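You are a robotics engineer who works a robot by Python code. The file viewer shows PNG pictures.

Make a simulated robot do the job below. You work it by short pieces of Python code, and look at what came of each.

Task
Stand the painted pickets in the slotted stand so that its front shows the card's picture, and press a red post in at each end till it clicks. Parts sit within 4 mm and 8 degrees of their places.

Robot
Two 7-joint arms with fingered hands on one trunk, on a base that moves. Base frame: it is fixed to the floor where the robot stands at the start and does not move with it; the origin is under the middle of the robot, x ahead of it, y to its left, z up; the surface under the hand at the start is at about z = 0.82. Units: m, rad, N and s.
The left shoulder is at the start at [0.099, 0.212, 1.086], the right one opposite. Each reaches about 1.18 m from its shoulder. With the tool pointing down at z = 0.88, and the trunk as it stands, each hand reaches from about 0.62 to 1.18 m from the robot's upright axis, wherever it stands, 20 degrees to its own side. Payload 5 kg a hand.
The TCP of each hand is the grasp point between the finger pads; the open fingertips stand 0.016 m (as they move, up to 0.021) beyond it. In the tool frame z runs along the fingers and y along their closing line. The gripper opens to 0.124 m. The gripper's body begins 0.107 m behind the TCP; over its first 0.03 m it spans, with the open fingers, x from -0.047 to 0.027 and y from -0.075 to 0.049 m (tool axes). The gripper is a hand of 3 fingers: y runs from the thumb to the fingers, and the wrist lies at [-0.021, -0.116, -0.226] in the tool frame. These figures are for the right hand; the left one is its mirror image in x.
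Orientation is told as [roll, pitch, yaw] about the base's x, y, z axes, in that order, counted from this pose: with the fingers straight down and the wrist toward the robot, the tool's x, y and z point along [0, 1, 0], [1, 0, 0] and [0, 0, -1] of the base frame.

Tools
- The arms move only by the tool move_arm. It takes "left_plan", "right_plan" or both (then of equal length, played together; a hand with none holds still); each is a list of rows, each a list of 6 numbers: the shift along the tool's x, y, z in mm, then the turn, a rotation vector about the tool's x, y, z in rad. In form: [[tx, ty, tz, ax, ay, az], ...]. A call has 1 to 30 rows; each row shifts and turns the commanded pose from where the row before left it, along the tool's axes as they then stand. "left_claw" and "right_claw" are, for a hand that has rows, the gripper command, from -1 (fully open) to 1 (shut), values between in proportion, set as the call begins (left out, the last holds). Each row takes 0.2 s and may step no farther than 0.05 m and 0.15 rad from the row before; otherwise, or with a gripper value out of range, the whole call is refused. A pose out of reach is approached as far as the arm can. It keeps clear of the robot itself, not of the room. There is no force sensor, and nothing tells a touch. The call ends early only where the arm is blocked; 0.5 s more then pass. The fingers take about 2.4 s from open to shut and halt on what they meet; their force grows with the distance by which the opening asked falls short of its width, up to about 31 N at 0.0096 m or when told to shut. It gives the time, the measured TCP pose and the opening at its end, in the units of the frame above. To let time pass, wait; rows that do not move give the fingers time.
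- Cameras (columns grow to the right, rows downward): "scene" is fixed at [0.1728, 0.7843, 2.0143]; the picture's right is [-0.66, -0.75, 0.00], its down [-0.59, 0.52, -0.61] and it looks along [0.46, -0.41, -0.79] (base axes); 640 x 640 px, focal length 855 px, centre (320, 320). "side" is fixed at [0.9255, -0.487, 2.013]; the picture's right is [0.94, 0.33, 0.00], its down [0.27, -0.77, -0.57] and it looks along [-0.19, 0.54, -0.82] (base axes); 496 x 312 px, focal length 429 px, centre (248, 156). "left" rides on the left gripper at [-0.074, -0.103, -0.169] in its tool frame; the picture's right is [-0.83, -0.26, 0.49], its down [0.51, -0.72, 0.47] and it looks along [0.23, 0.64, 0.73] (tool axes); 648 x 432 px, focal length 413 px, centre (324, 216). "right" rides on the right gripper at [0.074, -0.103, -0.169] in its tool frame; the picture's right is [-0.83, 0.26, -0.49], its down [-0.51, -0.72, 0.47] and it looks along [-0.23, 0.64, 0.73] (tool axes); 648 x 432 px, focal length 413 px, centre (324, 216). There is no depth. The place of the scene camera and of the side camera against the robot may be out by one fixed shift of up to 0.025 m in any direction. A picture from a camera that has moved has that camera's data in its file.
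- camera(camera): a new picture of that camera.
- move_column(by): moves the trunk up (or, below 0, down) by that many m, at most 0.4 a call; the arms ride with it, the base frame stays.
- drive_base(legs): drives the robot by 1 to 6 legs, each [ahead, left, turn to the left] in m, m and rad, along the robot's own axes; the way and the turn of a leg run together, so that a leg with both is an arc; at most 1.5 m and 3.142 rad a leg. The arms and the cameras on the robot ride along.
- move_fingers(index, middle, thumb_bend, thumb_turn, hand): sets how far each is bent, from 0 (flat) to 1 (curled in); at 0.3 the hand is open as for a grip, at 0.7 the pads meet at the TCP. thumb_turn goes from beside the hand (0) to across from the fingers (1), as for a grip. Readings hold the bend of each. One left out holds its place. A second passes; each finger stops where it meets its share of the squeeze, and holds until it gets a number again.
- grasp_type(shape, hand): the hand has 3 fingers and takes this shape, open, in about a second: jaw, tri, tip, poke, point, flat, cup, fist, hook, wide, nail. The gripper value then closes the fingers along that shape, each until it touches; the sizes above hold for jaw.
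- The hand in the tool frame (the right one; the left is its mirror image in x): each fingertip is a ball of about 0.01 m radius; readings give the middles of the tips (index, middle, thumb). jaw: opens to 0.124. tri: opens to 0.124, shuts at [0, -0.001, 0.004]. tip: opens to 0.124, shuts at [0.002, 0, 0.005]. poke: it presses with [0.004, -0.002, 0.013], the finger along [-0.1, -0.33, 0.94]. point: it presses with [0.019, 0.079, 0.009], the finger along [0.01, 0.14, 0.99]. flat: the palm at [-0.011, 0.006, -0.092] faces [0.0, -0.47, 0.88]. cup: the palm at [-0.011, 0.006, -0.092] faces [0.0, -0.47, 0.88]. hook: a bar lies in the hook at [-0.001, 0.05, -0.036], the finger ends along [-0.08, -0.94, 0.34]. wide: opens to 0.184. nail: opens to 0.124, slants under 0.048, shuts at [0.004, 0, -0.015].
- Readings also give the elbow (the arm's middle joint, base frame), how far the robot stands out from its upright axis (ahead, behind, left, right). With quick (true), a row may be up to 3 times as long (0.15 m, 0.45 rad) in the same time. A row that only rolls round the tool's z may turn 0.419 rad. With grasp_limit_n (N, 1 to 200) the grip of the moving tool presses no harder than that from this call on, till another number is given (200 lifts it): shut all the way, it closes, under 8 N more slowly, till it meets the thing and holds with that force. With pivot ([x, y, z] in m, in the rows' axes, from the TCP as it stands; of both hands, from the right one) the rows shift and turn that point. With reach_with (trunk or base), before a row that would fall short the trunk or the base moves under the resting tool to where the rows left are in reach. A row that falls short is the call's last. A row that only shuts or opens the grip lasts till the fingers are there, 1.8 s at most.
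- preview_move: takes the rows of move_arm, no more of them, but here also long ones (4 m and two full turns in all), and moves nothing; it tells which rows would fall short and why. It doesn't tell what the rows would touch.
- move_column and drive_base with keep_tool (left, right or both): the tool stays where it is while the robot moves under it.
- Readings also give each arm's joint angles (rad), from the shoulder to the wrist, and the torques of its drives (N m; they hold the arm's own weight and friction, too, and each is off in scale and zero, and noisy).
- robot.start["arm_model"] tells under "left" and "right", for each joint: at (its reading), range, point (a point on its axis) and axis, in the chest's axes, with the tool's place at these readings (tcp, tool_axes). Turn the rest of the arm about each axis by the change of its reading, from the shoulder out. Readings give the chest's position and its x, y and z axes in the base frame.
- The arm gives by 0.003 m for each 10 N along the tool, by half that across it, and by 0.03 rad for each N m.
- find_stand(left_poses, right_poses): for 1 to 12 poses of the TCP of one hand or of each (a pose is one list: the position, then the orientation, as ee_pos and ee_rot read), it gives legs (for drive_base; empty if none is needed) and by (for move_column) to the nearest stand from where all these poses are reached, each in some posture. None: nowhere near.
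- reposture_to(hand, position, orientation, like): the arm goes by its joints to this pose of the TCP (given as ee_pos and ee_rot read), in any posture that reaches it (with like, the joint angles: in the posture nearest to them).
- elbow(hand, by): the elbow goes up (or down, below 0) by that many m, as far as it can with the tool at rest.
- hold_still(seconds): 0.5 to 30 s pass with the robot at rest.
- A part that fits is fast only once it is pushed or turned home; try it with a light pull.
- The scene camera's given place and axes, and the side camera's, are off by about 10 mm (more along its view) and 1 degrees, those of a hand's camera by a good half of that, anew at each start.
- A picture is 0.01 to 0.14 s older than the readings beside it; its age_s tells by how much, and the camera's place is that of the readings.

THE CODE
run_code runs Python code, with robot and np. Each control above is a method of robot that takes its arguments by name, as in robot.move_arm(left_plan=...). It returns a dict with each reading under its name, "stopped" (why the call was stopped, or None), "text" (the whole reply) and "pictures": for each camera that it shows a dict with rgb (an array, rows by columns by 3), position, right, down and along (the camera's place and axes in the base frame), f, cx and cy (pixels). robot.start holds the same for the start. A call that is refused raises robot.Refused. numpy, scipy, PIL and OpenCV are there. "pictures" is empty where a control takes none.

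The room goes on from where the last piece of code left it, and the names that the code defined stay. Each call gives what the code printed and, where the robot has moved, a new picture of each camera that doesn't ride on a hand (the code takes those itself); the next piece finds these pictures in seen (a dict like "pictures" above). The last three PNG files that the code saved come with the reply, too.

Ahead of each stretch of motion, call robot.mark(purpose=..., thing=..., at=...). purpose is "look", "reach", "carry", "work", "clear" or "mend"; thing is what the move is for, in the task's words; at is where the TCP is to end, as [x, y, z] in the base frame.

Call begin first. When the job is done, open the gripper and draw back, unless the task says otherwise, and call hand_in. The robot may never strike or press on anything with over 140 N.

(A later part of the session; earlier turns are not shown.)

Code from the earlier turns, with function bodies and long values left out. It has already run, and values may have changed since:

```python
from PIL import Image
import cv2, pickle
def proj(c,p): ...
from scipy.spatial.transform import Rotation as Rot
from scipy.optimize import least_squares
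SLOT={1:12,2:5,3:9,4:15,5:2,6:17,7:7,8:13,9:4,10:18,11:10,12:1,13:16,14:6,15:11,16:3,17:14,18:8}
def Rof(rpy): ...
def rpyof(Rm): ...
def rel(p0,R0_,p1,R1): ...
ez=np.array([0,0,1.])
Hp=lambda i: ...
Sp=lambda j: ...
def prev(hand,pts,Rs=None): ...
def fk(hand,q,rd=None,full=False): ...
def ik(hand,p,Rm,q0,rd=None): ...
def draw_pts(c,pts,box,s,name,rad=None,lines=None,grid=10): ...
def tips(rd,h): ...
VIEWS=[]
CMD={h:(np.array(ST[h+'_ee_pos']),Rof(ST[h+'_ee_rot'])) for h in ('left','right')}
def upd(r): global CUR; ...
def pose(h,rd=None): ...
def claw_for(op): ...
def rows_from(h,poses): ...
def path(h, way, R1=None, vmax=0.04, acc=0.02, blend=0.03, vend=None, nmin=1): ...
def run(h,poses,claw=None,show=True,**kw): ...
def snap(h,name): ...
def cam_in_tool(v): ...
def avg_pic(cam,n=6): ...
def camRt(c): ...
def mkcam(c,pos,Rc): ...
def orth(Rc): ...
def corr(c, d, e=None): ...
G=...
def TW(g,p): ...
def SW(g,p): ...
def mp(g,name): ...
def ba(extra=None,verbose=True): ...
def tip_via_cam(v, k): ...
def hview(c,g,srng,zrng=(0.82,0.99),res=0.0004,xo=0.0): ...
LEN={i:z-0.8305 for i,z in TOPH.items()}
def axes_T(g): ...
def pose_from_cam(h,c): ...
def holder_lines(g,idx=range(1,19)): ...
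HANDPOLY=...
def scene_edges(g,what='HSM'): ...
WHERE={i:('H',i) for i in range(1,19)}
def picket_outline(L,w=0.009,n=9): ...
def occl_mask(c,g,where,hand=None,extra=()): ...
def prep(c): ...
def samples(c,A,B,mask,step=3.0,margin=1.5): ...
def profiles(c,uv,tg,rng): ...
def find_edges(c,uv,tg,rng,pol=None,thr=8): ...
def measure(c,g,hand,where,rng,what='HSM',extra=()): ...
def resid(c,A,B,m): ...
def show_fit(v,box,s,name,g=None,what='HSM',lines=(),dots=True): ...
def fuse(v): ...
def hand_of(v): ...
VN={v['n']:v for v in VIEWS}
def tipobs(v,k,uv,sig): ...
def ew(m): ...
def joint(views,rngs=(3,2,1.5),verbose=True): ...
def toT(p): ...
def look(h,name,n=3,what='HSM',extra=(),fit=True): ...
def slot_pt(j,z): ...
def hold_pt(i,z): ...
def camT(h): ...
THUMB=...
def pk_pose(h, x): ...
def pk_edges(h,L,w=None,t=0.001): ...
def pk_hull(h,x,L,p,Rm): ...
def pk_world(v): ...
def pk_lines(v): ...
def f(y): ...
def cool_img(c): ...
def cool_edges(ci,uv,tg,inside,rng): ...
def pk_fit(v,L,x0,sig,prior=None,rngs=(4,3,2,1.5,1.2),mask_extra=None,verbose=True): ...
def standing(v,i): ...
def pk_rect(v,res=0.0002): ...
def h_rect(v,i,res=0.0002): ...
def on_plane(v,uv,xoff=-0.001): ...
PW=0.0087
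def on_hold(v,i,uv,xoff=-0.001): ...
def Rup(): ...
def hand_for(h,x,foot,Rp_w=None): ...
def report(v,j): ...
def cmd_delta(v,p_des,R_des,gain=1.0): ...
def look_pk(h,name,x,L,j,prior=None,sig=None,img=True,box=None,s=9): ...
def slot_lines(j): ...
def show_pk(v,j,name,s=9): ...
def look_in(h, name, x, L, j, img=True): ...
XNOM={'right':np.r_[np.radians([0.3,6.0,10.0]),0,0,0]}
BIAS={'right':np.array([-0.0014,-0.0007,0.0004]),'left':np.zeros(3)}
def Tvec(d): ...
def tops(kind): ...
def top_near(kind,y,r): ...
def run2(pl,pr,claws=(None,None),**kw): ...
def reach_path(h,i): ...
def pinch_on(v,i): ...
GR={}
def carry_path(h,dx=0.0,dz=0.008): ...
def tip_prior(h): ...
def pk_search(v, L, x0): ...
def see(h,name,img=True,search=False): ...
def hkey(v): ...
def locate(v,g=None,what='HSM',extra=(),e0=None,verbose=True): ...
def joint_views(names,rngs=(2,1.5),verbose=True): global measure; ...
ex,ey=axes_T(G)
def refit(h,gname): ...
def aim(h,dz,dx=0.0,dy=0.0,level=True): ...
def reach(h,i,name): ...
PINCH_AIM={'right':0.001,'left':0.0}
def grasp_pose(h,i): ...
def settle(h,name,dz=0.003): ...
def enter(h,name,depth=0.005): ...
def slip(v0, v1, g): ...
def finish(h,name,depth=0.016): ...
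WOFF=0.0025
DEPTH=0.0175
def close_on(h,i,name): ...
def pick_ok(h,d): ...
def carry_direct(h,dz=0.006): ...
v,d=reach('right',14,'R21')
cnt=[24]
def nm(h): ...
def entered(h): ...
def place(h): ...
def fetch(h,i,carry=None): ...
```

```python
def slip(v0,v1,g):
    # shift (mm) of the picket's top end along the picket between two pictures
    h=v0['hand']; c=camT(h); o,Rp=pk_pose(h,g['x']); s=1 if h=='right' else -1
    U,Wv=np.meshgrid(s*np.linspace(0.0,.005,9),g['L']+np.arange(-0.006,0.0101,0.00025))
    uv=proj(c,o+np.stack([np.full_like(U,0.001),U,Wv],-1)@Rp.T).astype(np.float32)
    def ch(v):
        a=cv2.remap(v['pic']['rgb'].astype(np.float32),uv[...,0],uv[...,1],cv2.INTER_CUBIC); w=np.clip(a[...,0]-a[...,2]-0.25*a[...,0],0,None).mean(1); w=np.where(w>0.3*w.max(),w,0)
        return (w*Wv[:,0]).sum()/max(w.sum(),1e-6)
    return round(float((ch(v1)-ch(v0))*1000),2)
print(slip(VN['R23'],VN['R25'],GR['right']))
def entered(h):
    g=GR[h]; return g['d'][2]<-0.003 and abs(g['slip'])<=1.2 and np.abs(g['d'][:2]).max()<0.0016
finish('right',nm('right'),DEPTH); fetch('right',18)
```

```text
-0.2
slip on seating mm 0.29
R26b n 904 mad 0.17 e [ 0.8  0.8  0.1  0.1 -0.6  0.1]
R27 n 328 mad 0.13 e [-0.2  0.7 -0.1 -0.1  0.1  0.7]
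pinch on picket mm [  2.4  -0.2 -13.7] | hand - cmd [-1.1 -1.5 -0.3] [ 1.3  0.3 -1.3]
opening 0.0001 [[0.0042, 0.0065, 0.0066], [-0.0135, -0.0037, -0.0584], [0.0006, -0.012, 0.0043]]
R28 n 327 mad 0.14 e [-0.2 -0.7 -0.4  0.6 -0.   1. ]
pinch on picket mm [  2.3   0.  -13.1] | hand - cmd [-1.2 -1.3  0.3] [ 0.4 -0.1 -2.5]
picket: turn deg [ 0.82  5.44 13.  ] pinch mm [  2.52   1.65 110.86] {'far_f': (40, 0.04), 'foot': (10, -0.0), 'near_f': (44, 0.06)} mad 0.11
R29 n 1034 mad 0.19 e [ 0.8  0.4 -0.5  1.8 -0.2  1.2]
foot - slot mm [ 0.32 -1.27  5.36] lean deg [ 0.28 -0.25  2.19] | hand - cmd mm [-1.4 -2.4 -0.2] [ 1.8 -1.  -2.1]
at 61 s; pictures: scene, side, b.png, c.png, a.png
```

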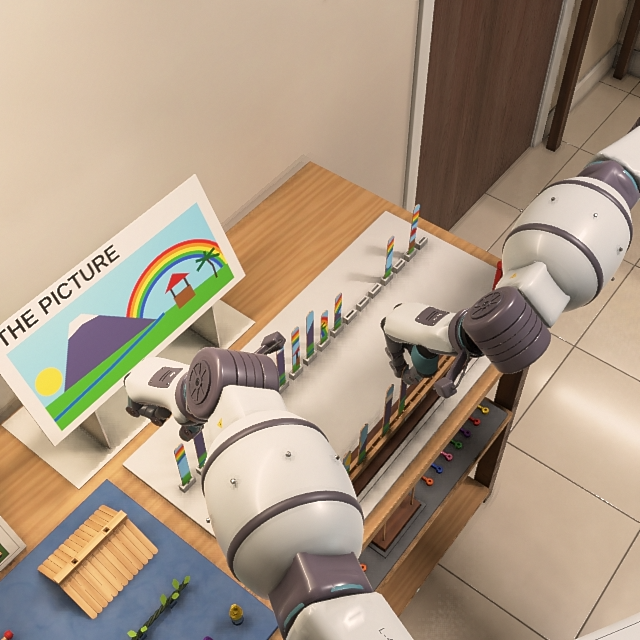

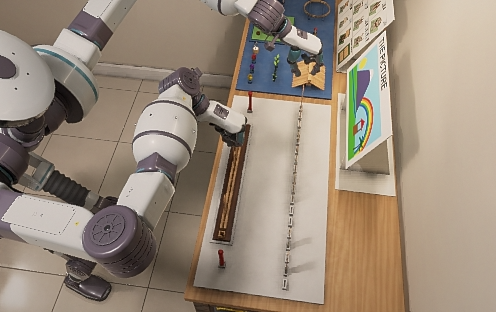

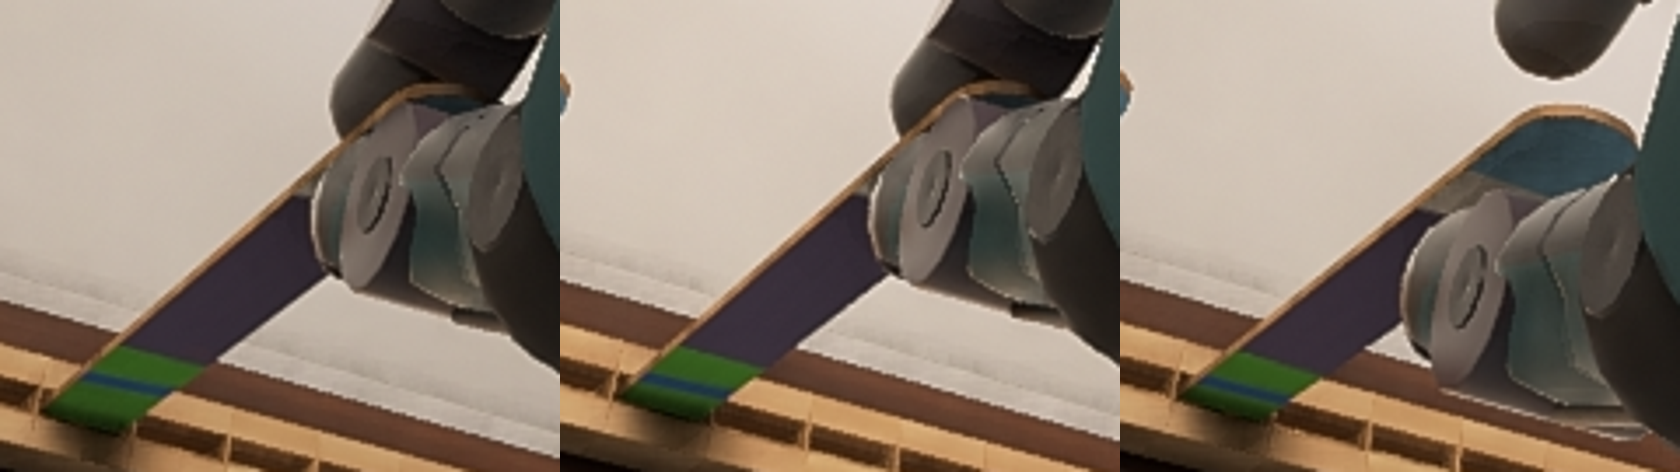

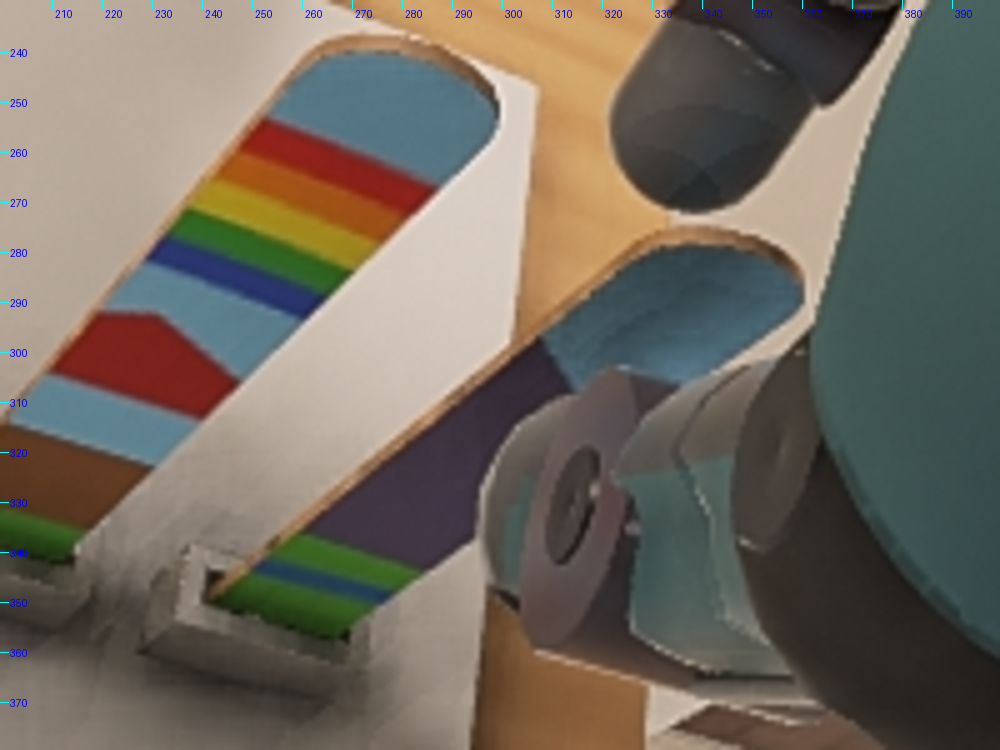

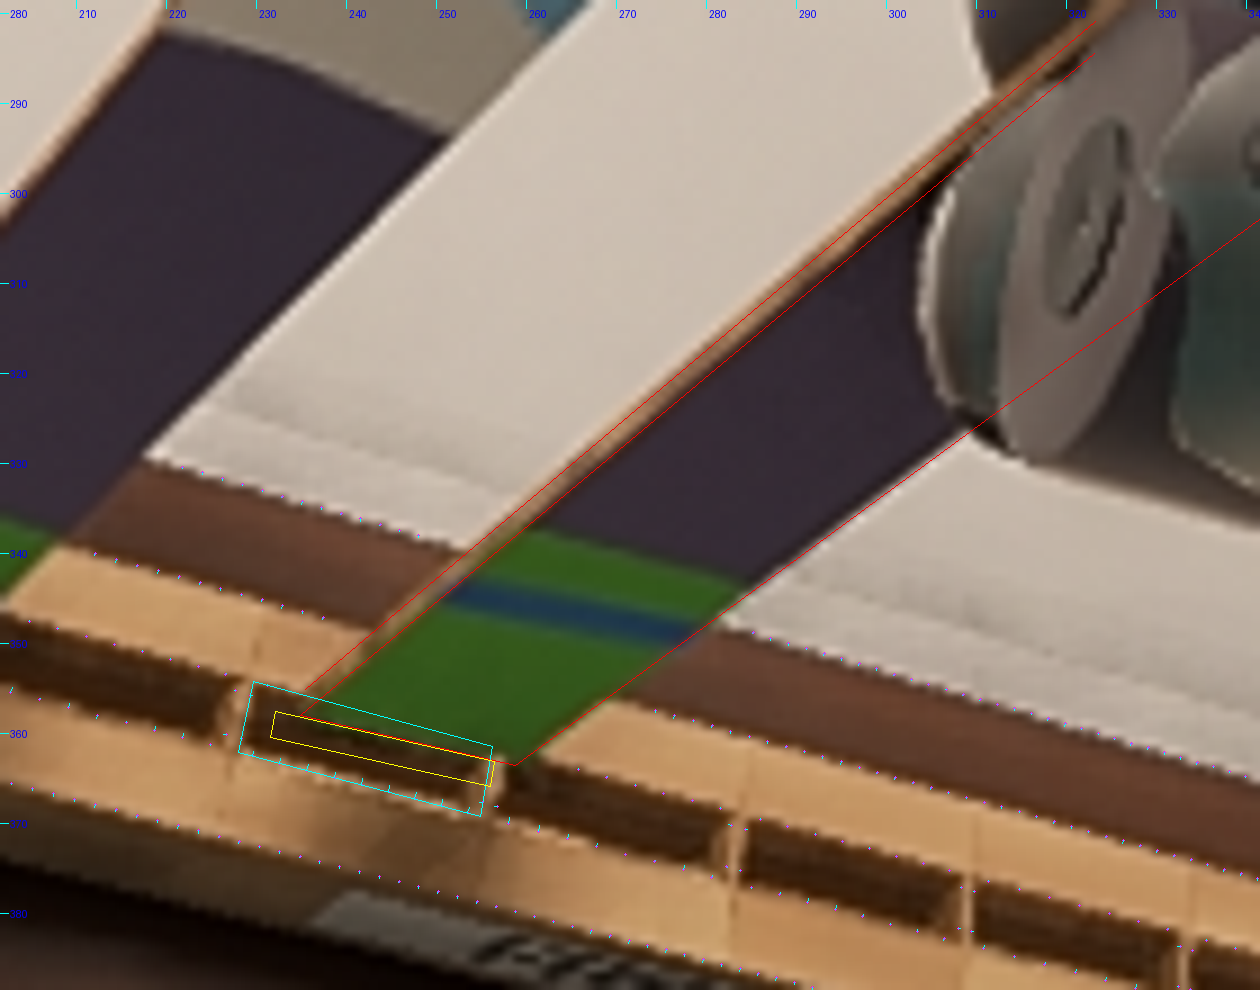

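```python
XNOM['right']=np.r_[np.radians([0.6,5.6,11.7]),0,0,0]
if place('right'): fetch('right',11)
```

```text
R30 n 1060 mad 0.17 e [ 0.9  1.1 -0.7  0.   0.4  0.7]
picket: turn deg [ 1.19  5.75 12.85] pinch mm [  2.55   1.88 110.86] {'far_f': (33, 0.04), 'near_f': (38, 0.02)} mad 0.17
foot - slot mm [-0.07  0.5  -3.97] lean deg [0.69 0.1  2.05] | hand - cmd mm [-0.8 -2.5  0.8] [ 1.5  0.3 -2.2]
change in the hand deg [ 0.38  0.31 -0.15] slip px -0.07
slip on seating mm 0.08
R31b n 831 mad 0.17 e [ 0.1  0.8  0.3  0.3 -0.3  0.4]
R32 n 389 mad 0.25 e [-0.1  1.  -0.   0.7 -0.6  0.7]
pinch on picket mm [  2.4  -0.7 -13.7] | hand - cmd [-1.1 -2.  -0.2] [ 3.9  3.7 -2.4]
opening 0.0001 [[0.004, 0.0051, 0.0045], [-0.0125, -0.0053, -0.0597], [0.0003, -0.0109, 0.0037]]
R33 n 489 mad 0.23 e [-0.4  0.9 -0.   0.9 -0.8  0.7]
pinch on picket mm [  2.4  -0.6 -13.7] | hand - cmd [-1.1 -1.9 -0.3] [ 3.6  2.5 -2.2]
picket: turn deg [ 0.92  4.3  11.84] pinch mm [ 2.52  1.4  89.28] {'far_f': (37, 0.1), 'foot': (11, -0.08), 'near_f': (45, 0.06)} mad 0.20
R34 n 1085 mad 0.16 e [ 1.8  1.2 -0.1  1.6 -0.2  0. ]
foot - slot mm [ 2.5  -1.08  4.63] lean deg [ 0.39 -1.4   0.08] | hand - cmd mm [-1.1 -2.  -0.9] [ 3.9 -0.6 -1.2]
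at 71 s; pictures: scene, side, b.png, c.png, a.png
```

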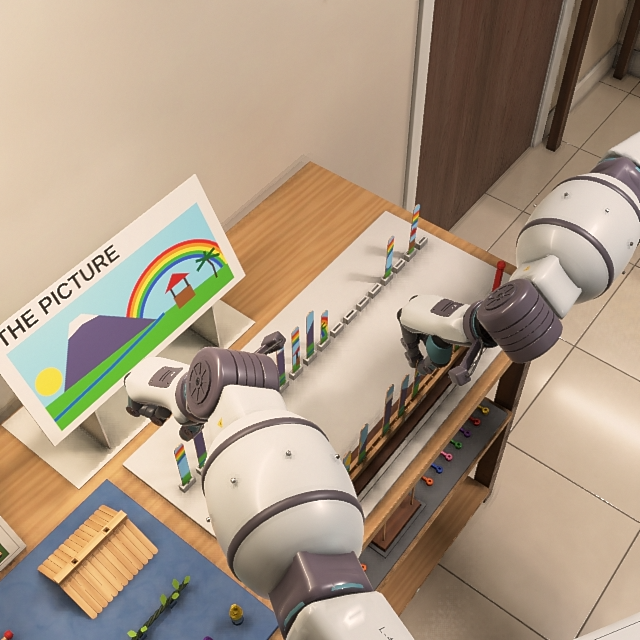

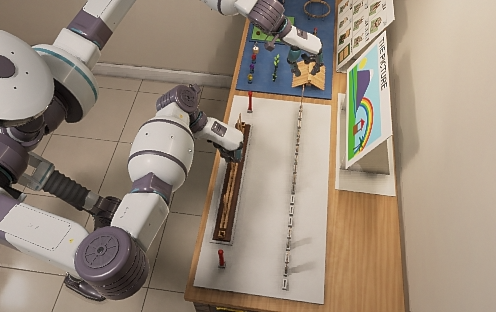

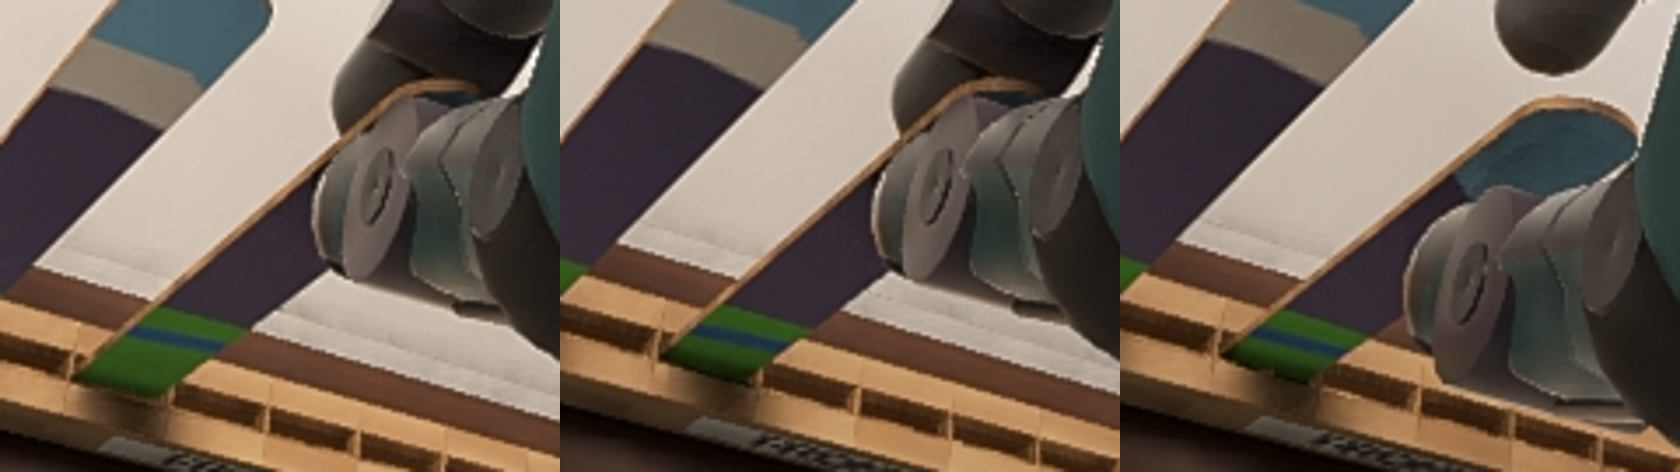

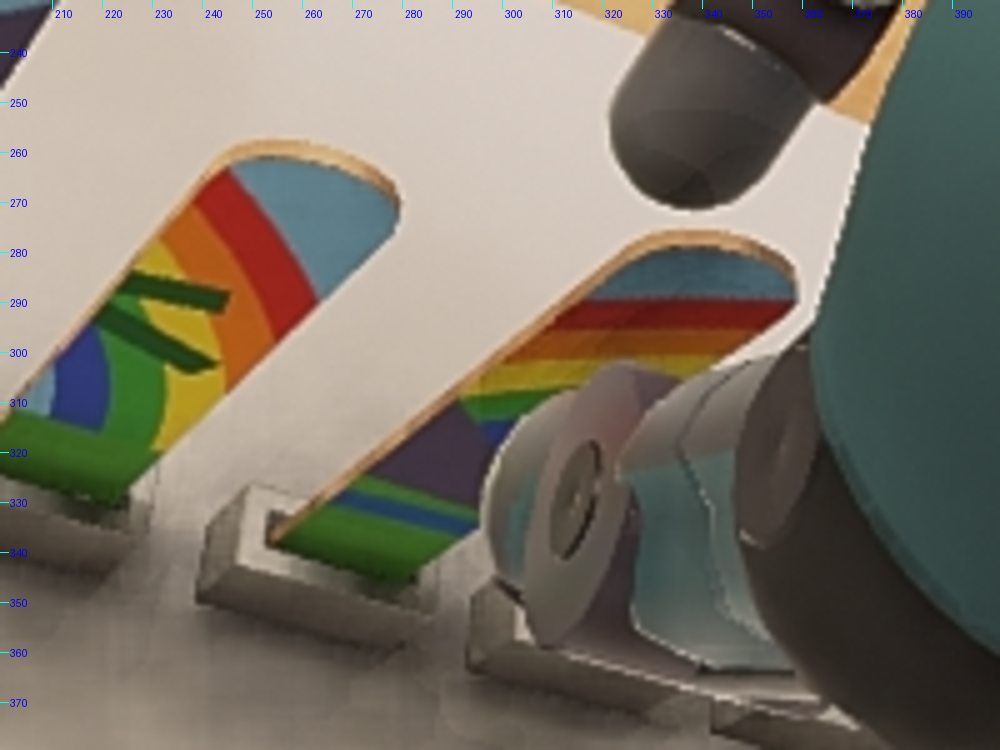

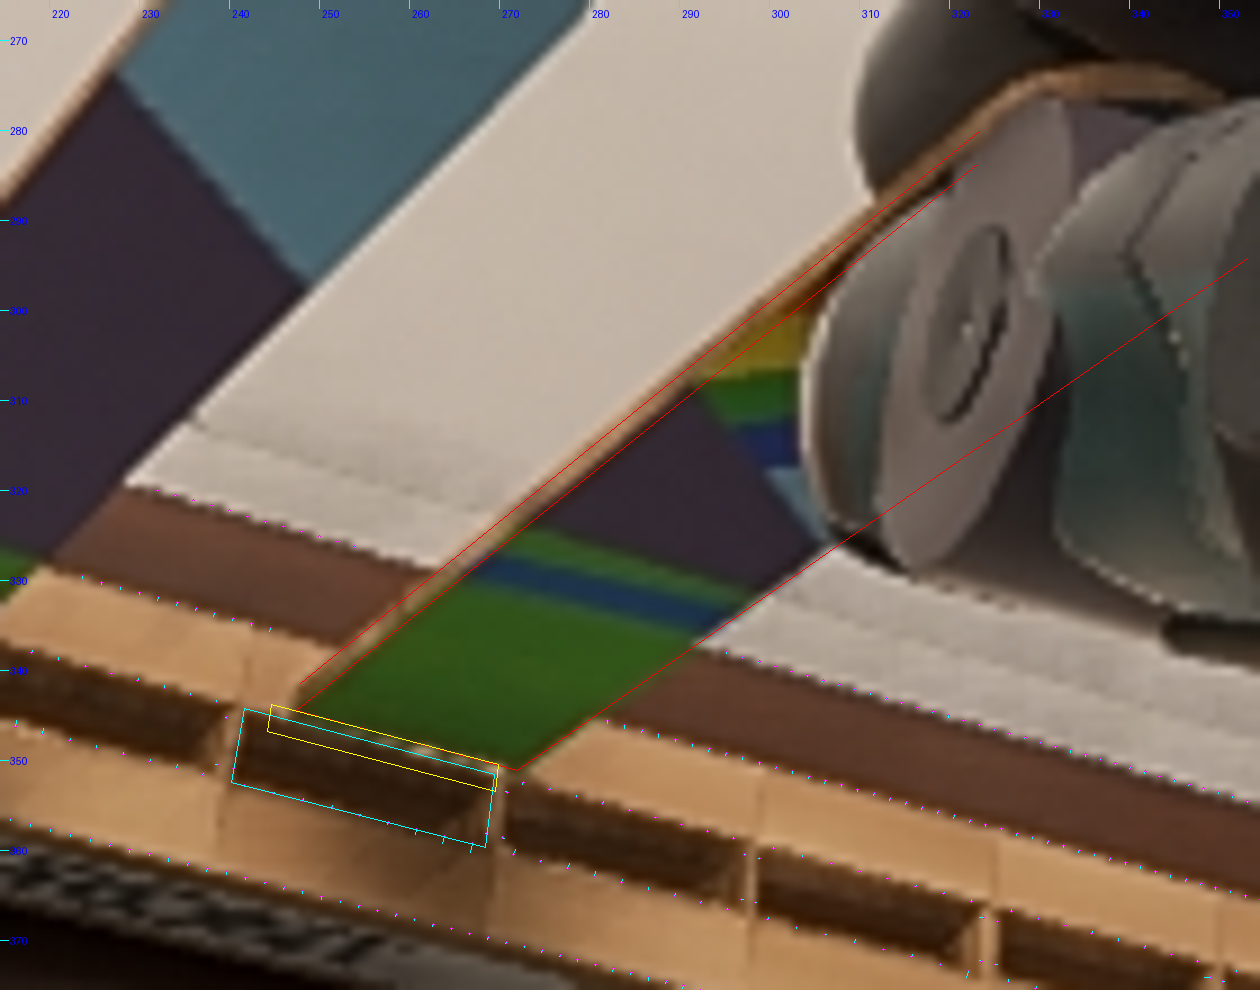

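```python
ok=place('right')
if ok:
    v,d=reach('right',15,nm('right'))
    if pick_ok('right',d): close_on('right',15,nm('right'))
def stand_pose(j,y):
    Rp=Rup()@Rot.from_rotvec([y[0],y[1],y[2]]).as_matrix()
    return slot_pt(j,G['zr']-DEPTH)+ex*y[3]+ey*y[4]+ez*y[5],Rp
def stand_edges(L,w=None):
    w=w or PW; t=-.001; Eg=[((t,s*w,DEPTH+0.005),(t,s*w,L-0.009)) for s in (1,-1)]
    a=np.linspace(0,np.pi,7); r=w*1.02
    q=[(t,r*np.cos(b),L-0.009+r*np.sin(b)) for b in a]; Eg+=[(q[k],q[k+1]) for k in range(6)]
    return np.array([e[0] for e in Eg]),np.array([e[1] for e in Eg])
STAND={}
def stand_fit(i,views,sigz=0.0005,verbose=True):
    j=WHERE[i][1]; L=LEN[i]+WOFF; A0,B0=stand_edges(L); y=STAND.get(j,np.zeros(6)).copy()
    sig=np.array([.03,.05,.02,.0004,.0005,sigz])
    def AB(y):
        o,Rp=stand_pose(j,y); return o+A0@Rp.T,o+B0@Rp.T
    vs=[v for v in views if v['where'].get(i)==('S',j) and 'cam' in v and 'm' in v]
    for rng in (7,5,3,2,1.5):
        ms=[]
        for v in vs:
            c=v['cam']; mask=np.zeros(c['rgb'].shape[:2],np.uint8)
            if hkey(v) in HANDPOLY: cv2.fillPoly(mask,[HANDPOLY[hkey(v)].astype(np.int32)],1)
            if abs(toT(c['position'])[1]-toT(slot_pt(j,0))[1])>0.16 or toT(c['position'])[0]>-0.25: continue
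            idx,ts,uv,tg=samples(c,*AB(y),mask,step=2.0,margin=1.0)
            if len(idx)<10: continue
            o,Rp=stand_pose(j,y); q,nr,w=cool_edges(cool_img(c),uv,tg,proj(c,o+Rp@[-.001,0,L*0.6]),rng); k=w>0
            ms.append((c,dict(idx=idx[k],ts=ts[k],q=q[k],nr=nr[k],w=w[k]*np.where(idx[k]>1,1.5,1))))
        if not ms: return None
        y=least_squares(lambda z:np.concatenate([resid(c,*AB(z),m)*m['w']/1.5 for c,m in ms]+[z/sig]),y,loss='soft_l1',x_scale=[.01]*3+[.001]*3).x
    STAND[j]=y; o,Rp=stand_pose(j,y); top=toT(o+Rp@[0,0,L])-toT(slot_pt(j,G['zr']-DEPTH+L))
    r=np.concatenate([resid(c,*AB(y),m) for c,m in ms])
    if verbose: print('slot',j,'views',len(ms),'n',len(r),'mad %.2f'%np.median(np.abs(r)),'lean deg',np.degrees(y[:3]).round(1),'foot',(y[3:]*1000).round(1),'top off mm',(top*1000).round(1))
    return top
for i,(k,j) in sorted(WHERE.items(),key=lambda t:t[1]):
    if k=='S': stand_fit(i,VIEWS,sigz=0.002)
```

```text
picket: turn deg [ 1.03  4.71 12.04] pinch mm [ 2.48  1.15 89.29] {'far_f': (38, 0.02), 'foot': (11, -0.05), 'near_f': (42, 0.06)} mad 0.13
R35 n 1055 mad 0.16 e [ 1.1  0.2  0.6 -0.  -0.7 -0.2]
foot - slot mm [-0.79  0.48  3.16] lean deg [ 0.45 -0.86  0.24] | hand - cmd mm [-1.1 -1.8 -0.8] [ 2.1  1.4 -2. ]
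R36 n 1033 mad 0.16 e [ 0.4 -0.2  0.1  1.  -0.3  0.2]
picket: turn deg [ 1.21  4.62 12.01] pinch mm [ 2.49  1.26 89.29] {'far_f': (30, -0.01), 'near_f': (38, 0.03)} mad 0.12
foot - slot mm [ 0.5  -0.92 -4.53] lean deg [ 0.62 -0.92  0.26] | hand - cmd mm [-0.6 -2.9 -0.3] [ 1.8  2.3 -1.4]
change in the hand deg [ 0.18 -0.09 -0.03] slip px -0.17
slip on seating mm -0.37
R37b n 765 mad 0.14 e [-0.1  0.4  0.2  0.4 -0.4 -0.1]
R38 n 384 mad 0.21 e [-0.1  1.  -0.4  0.7  0.2  0.6]
pinch on picket mm [  2.6  -0.1 -15.1] | hand - cmd [-0.9 -1.4 -1.7] [ 1.2  1.7 -1.5]
opening 0.0002 [[0.0034, 0.0068, 0.0046], [-0.0129, -0.0038, -0.0633], [0.0008, -0.0082, 0.0026]]
R39 n 440 mad 0.16 e [-0.2  0.9 -0.2  0.5 -0.1  0.7]
pinch on picket mm [  2.6  -0.1 -15.3] | hand - cmd [-0.9 -1.4 -1.9] [ 2.6  0.9 -1.4]
slot 1 views 11 n 989 mad 0.22 lean deg [ 0.1 -2.7 -0.1] foot [ 0.3 -0.3  5. ] top off mm [-4.3 -0.5  4.9]
slot 3 views 11 n 1163 mad 0.26 lean deg [-0.  -1.7 -0.2] foot [ 0.1 -0.1  5.2] top off mm [-3.4 -0.   5.2]
slot 6 views 8 n 692 mad 0.23 lean deg [ 0.1 -1.2  0.1] foot [-0.2 -0.1  5.2] top off mm [-3.2 -0.3  5.1]
slot 8 views 5 n 495 mad 0.19 lean deg [ 0.3 -1.   0.4] foot [-0.1 -0.1  3.9] top off mm [-2.2 -0.8  3.9]
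slot 10 views 1 n 30 mad 0.20 lean deg [ 0.8 -1.5 -0. ] foot [0.  0.  0.1] top off mm [-2.7 -1.5  0. ]
slot 16 views 1 n 86 mad 0.19 lean deg [ 0.  -0.5 -0.1] foot [-0.1 -0.2 -0. ] top off mm [-1.1 -0.3 -0. ]
at 81 s; pictures: scene, side, a.png, b.png, c.png
```

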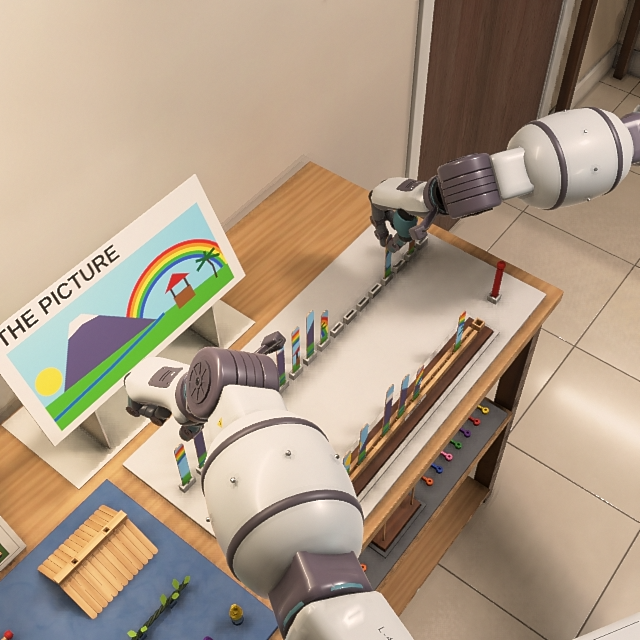

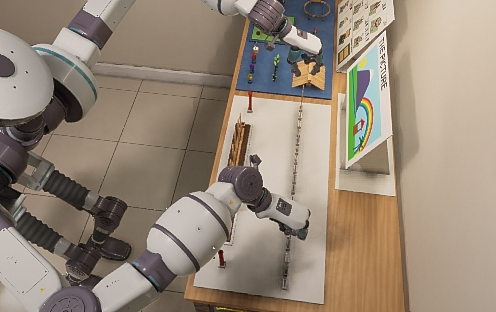

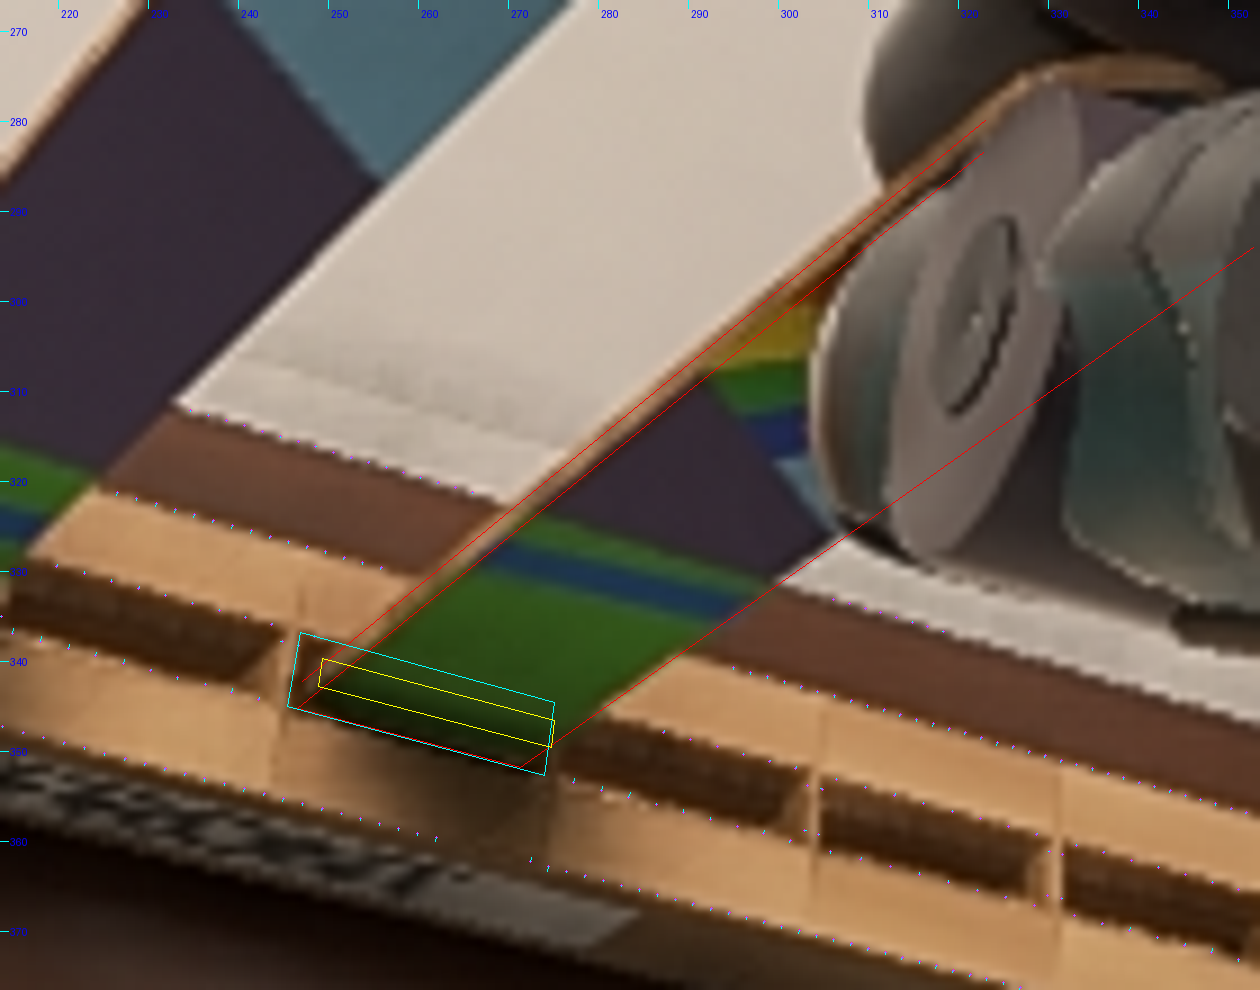

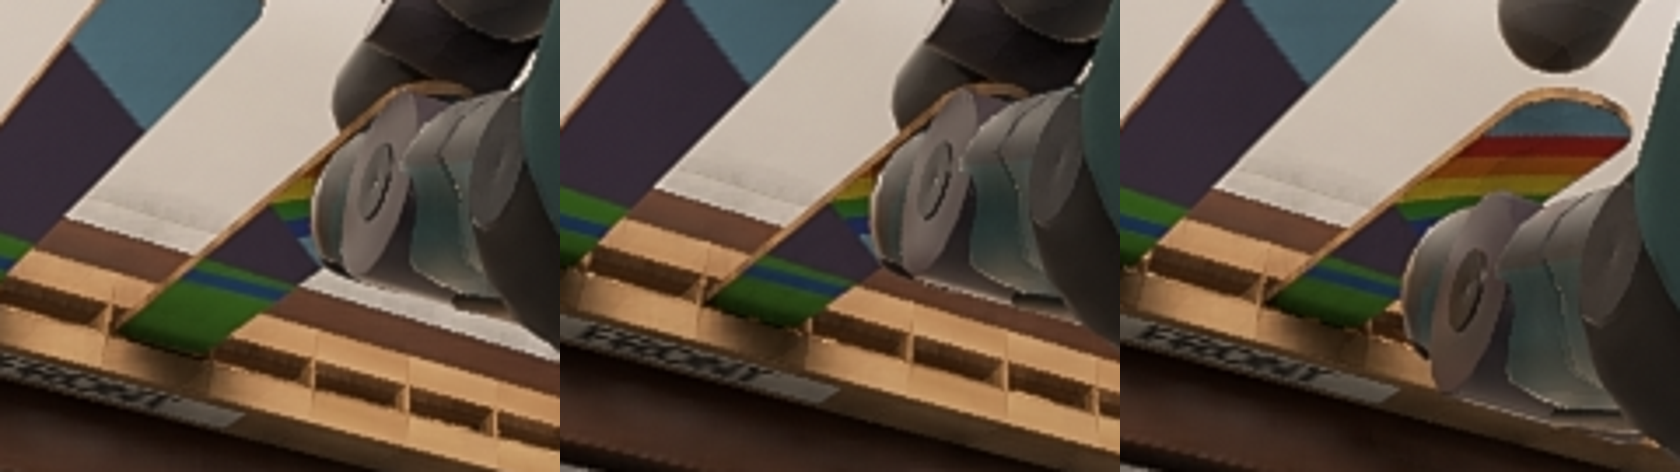

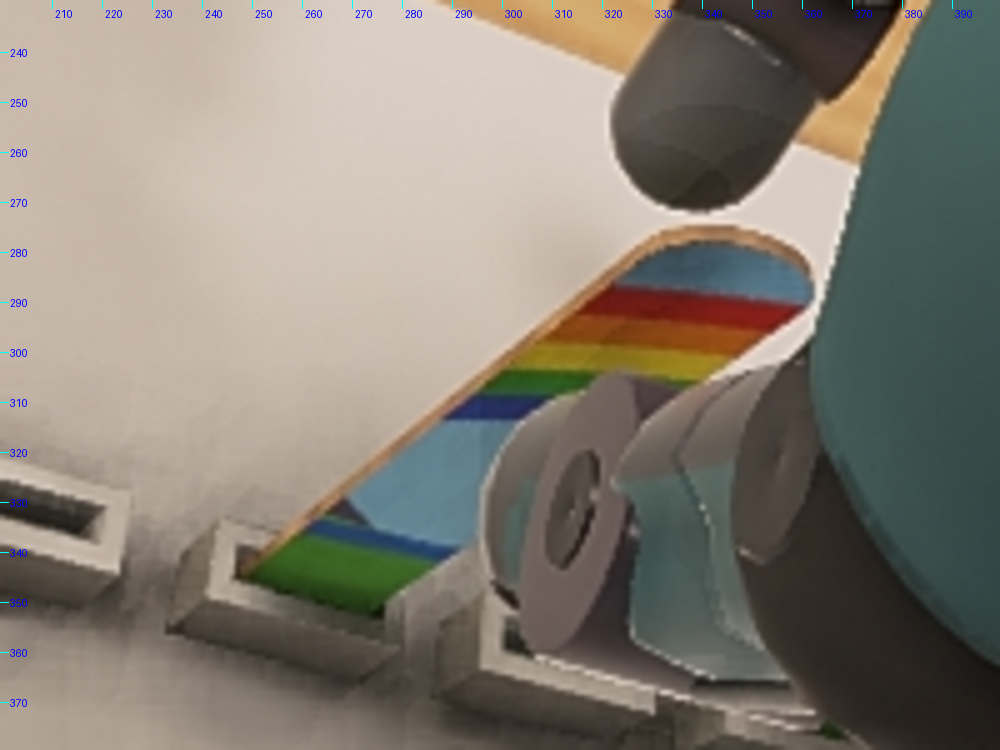

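```python
def carry_to(h,dx=0.0,dy=0.0,dz=0.006):
    g=GR[h]; way,bl,p1,Rm=carry_path(h,dx=dx,dz=dz); p1=p1+ey*dy
    pe,_=hand_for(h,g['x'],slot_pt(g['j'],G['zr']-DEPTH))
    robot.mark(purpose='carry',thing='picket for slot %d'%g['j'],at=[float(q) for q in pe])
    c=p1+ex*0.05+ez*0.008
    pts=path(h,way+[c,p1],Rm,vmax=0.04,acc=0.011,blend=bl+[0.028],vend=0.003)
    r=run(h,pts,show=False); WHERE[g['i']]=('hand',0); return r
carry_to('right',dy=-0.001); v=see('right',nm('right'),search=True)
def s_rect(v,jr=(0.5,18.5),res=0.0003,zr=(-0.012,0.135)):
    ys=np.arange((9.5-jr[0])*G['sp'],(9.5-jr[1])*G['sp'],-res); zs=np.arange(G['zr']+zr[1],G['zr']+zr[0],-res)
    Y,Z=np.meshgrid(ys,zs); uv=proj(v['cam'],SW(G,np.stack([np.full_like(Y,-.001),Y,Z],-1))).astype(np.float32)
    return cv2.remap(v['pic']['rgb'],uv[...,0],uv[...,1],cv2.INTER_CUBIC)
ims=[s_rect(VN[n]) for n in ('R17','R29','R34')]+[s_rect(v)]
for im in ims:
    im[int(0.135/0.0003),::2]=(255,0,255)
    for j in range(19): im[::6,min(im.shape[1]-1,int(j*G['sp']/0.0003))]=(255,0,255)
Image.fromarray(np.vstack(ims)).save('b.png')
```

```text
picket: turn deg [ 0.81  6.56 11.63] pinch mm [ 0.19  1.31 99.71] {'far_f': (57, -0.04), 'foot': (11, 0.04), 'near_f': (80, 0.02)} mad 0.28
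R40 n 982 mad 0.18 e [ 0.7 -0.4 -0.3  1.6 -0.4  1.4]
foot - slot mm [ 0.1  -1.54  6.03] lean deg [ 0.51  0.8  -0.17] | hand - cmd mm [-0.  -2.3  0.4] [ 3.7 -1.6 -1.9]
at 84 s; pictures: scene, side, a.png, b.png
```

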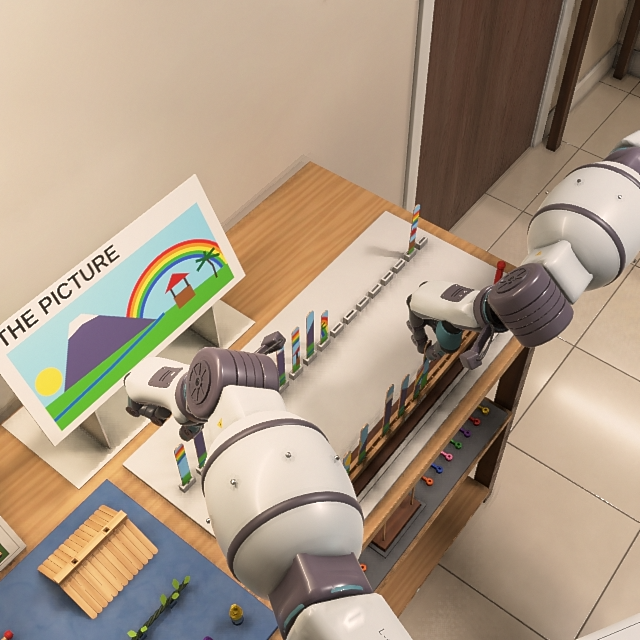

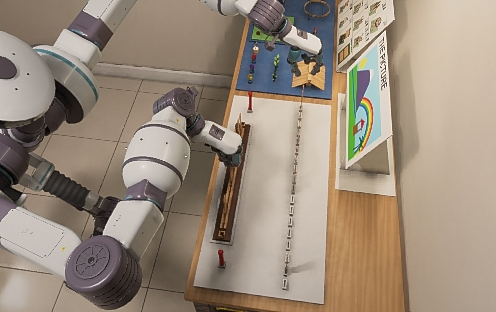

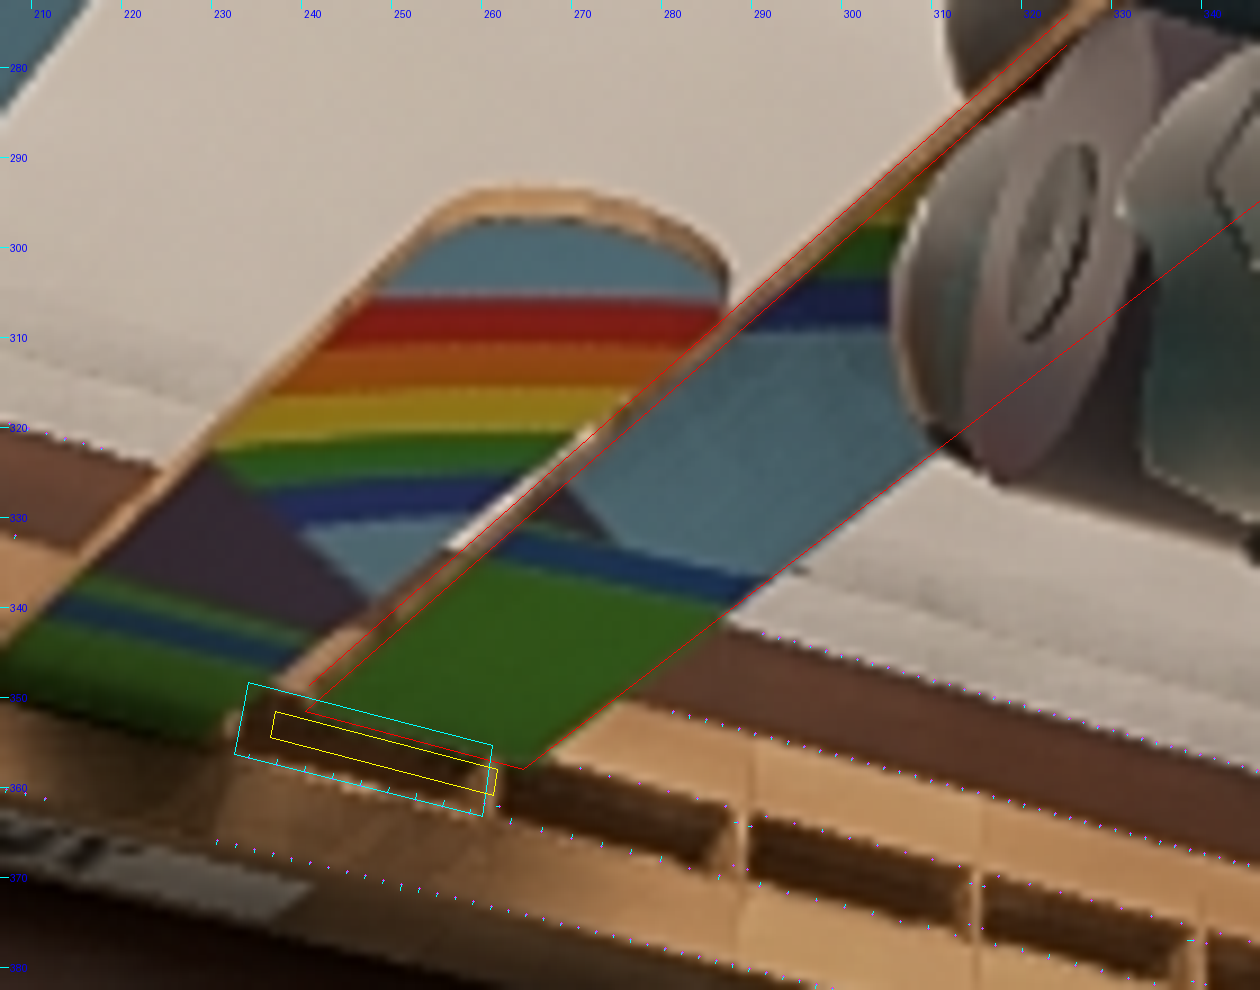

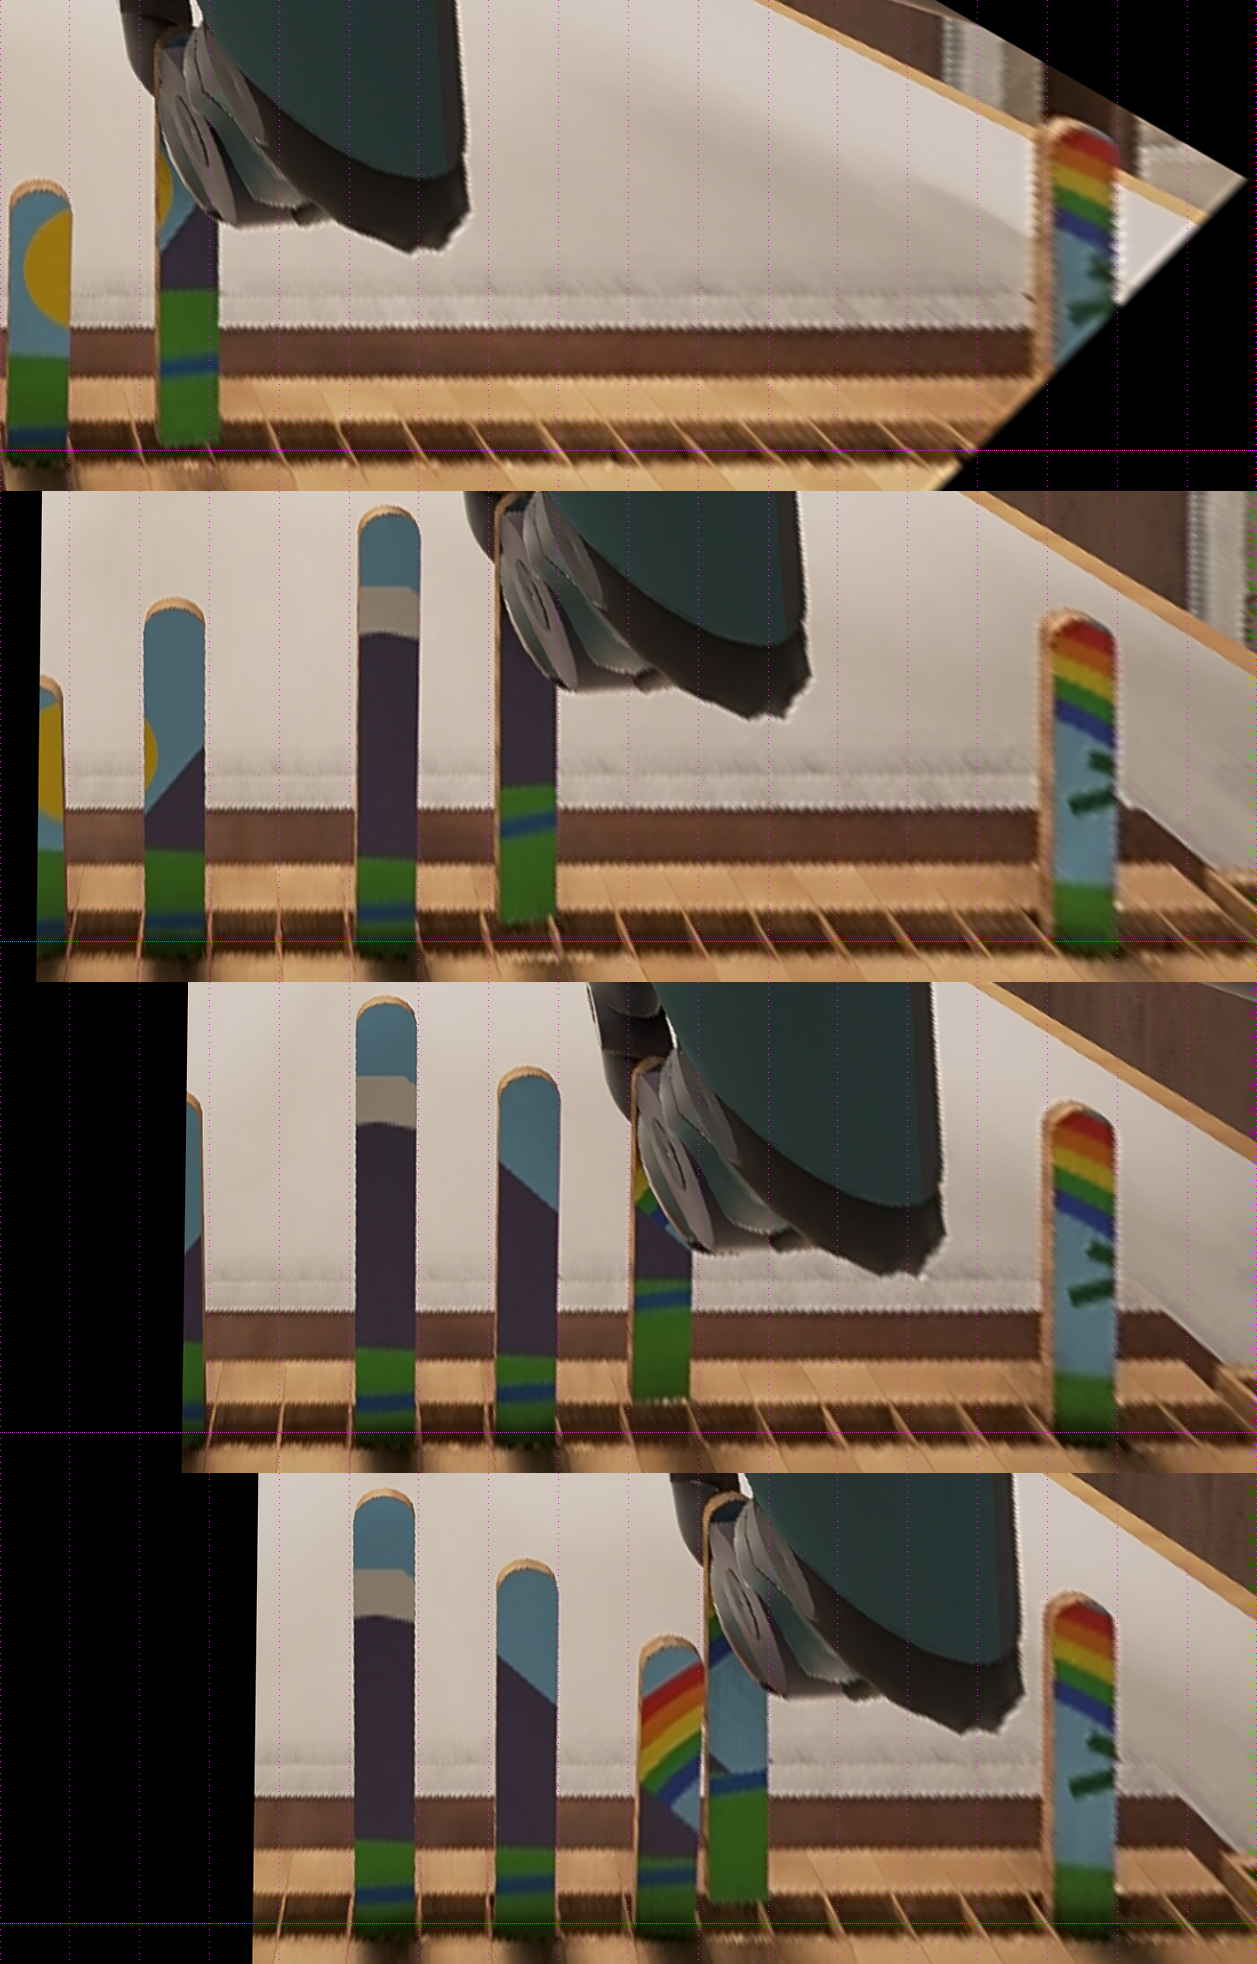

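```python
DEPTH=0.0167
if place('right'): fetch('right',17)
```

```text
R41 n 971 mad 0.15 e [ 0.5  1.  -0.3 -0.6 -0.9  0.1]
picket: turn deg [ 1.25  6.58 12.1 ] pinch mm [ 0.18  1.47 99.71] {'far_f': (45, -0.04), 'near_f': (68, -0.09)} mad 0.24
foot - slot mm [-1.04  0.61 -5.34] lean deg [0.83 0.98 0.36] | hand - cmd mm [-0.8 -2.1  0.1] [ 1.4  1.5 -1.2]
change in the hand deg [0.44 0.02 0.47] slip px 0.04
slip on seating mm -0.29
R42b n 718 mad 0.15 e [-0.1  0.5  0.  -0.6 -0.3  0.1]
R43 n 378 mad 0.10 e [-0.5 -0.2  0.2  0.2  0.1  1.8]
pinch on picket mm [  2.9  -0.5 -15. ] | hand - cmd [-0.6 -1.8 -1.6] [ 1.4  0.9 -1.6]
opening 0.0001 [[0.004, 0.006, 0.0049], [-0.0125, -0.0041, -0.0603], [-0.0004, -0.0105, 0.0026]]
R44 n 378 mad 0.12 e [-0.4 -0.4  0.   0.4  0.2  1.7]
pinch on picket mm [  2.8  -0.6 -14.7] | hand - cmd [-0.7 -1.9 -1.3] [ 2.4  1.7 -1.5]
picket: turn deg [ 0.9   5.98 11.99] pinch mm [  1.53   0.98 117.28] {'far_f': (36, 0.03), 'foot': (10, -0.01), 'near_f': (57, 0.0)} mad 0.20
R45 n 841 mad 0.18 e [ 0.5  0.1  1.1  1.8 -0.7  0.5]
foot - slot mm [ 0.13 -0.88  5.49] lean deg [0.45 0.34 0.19] | hand - cmd mm [-0.9 -2.5 -0.1] [ 2.2  0.3 -1.9]
at 95 s; pictures: scene, side, b.png, c.png, a.png
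```

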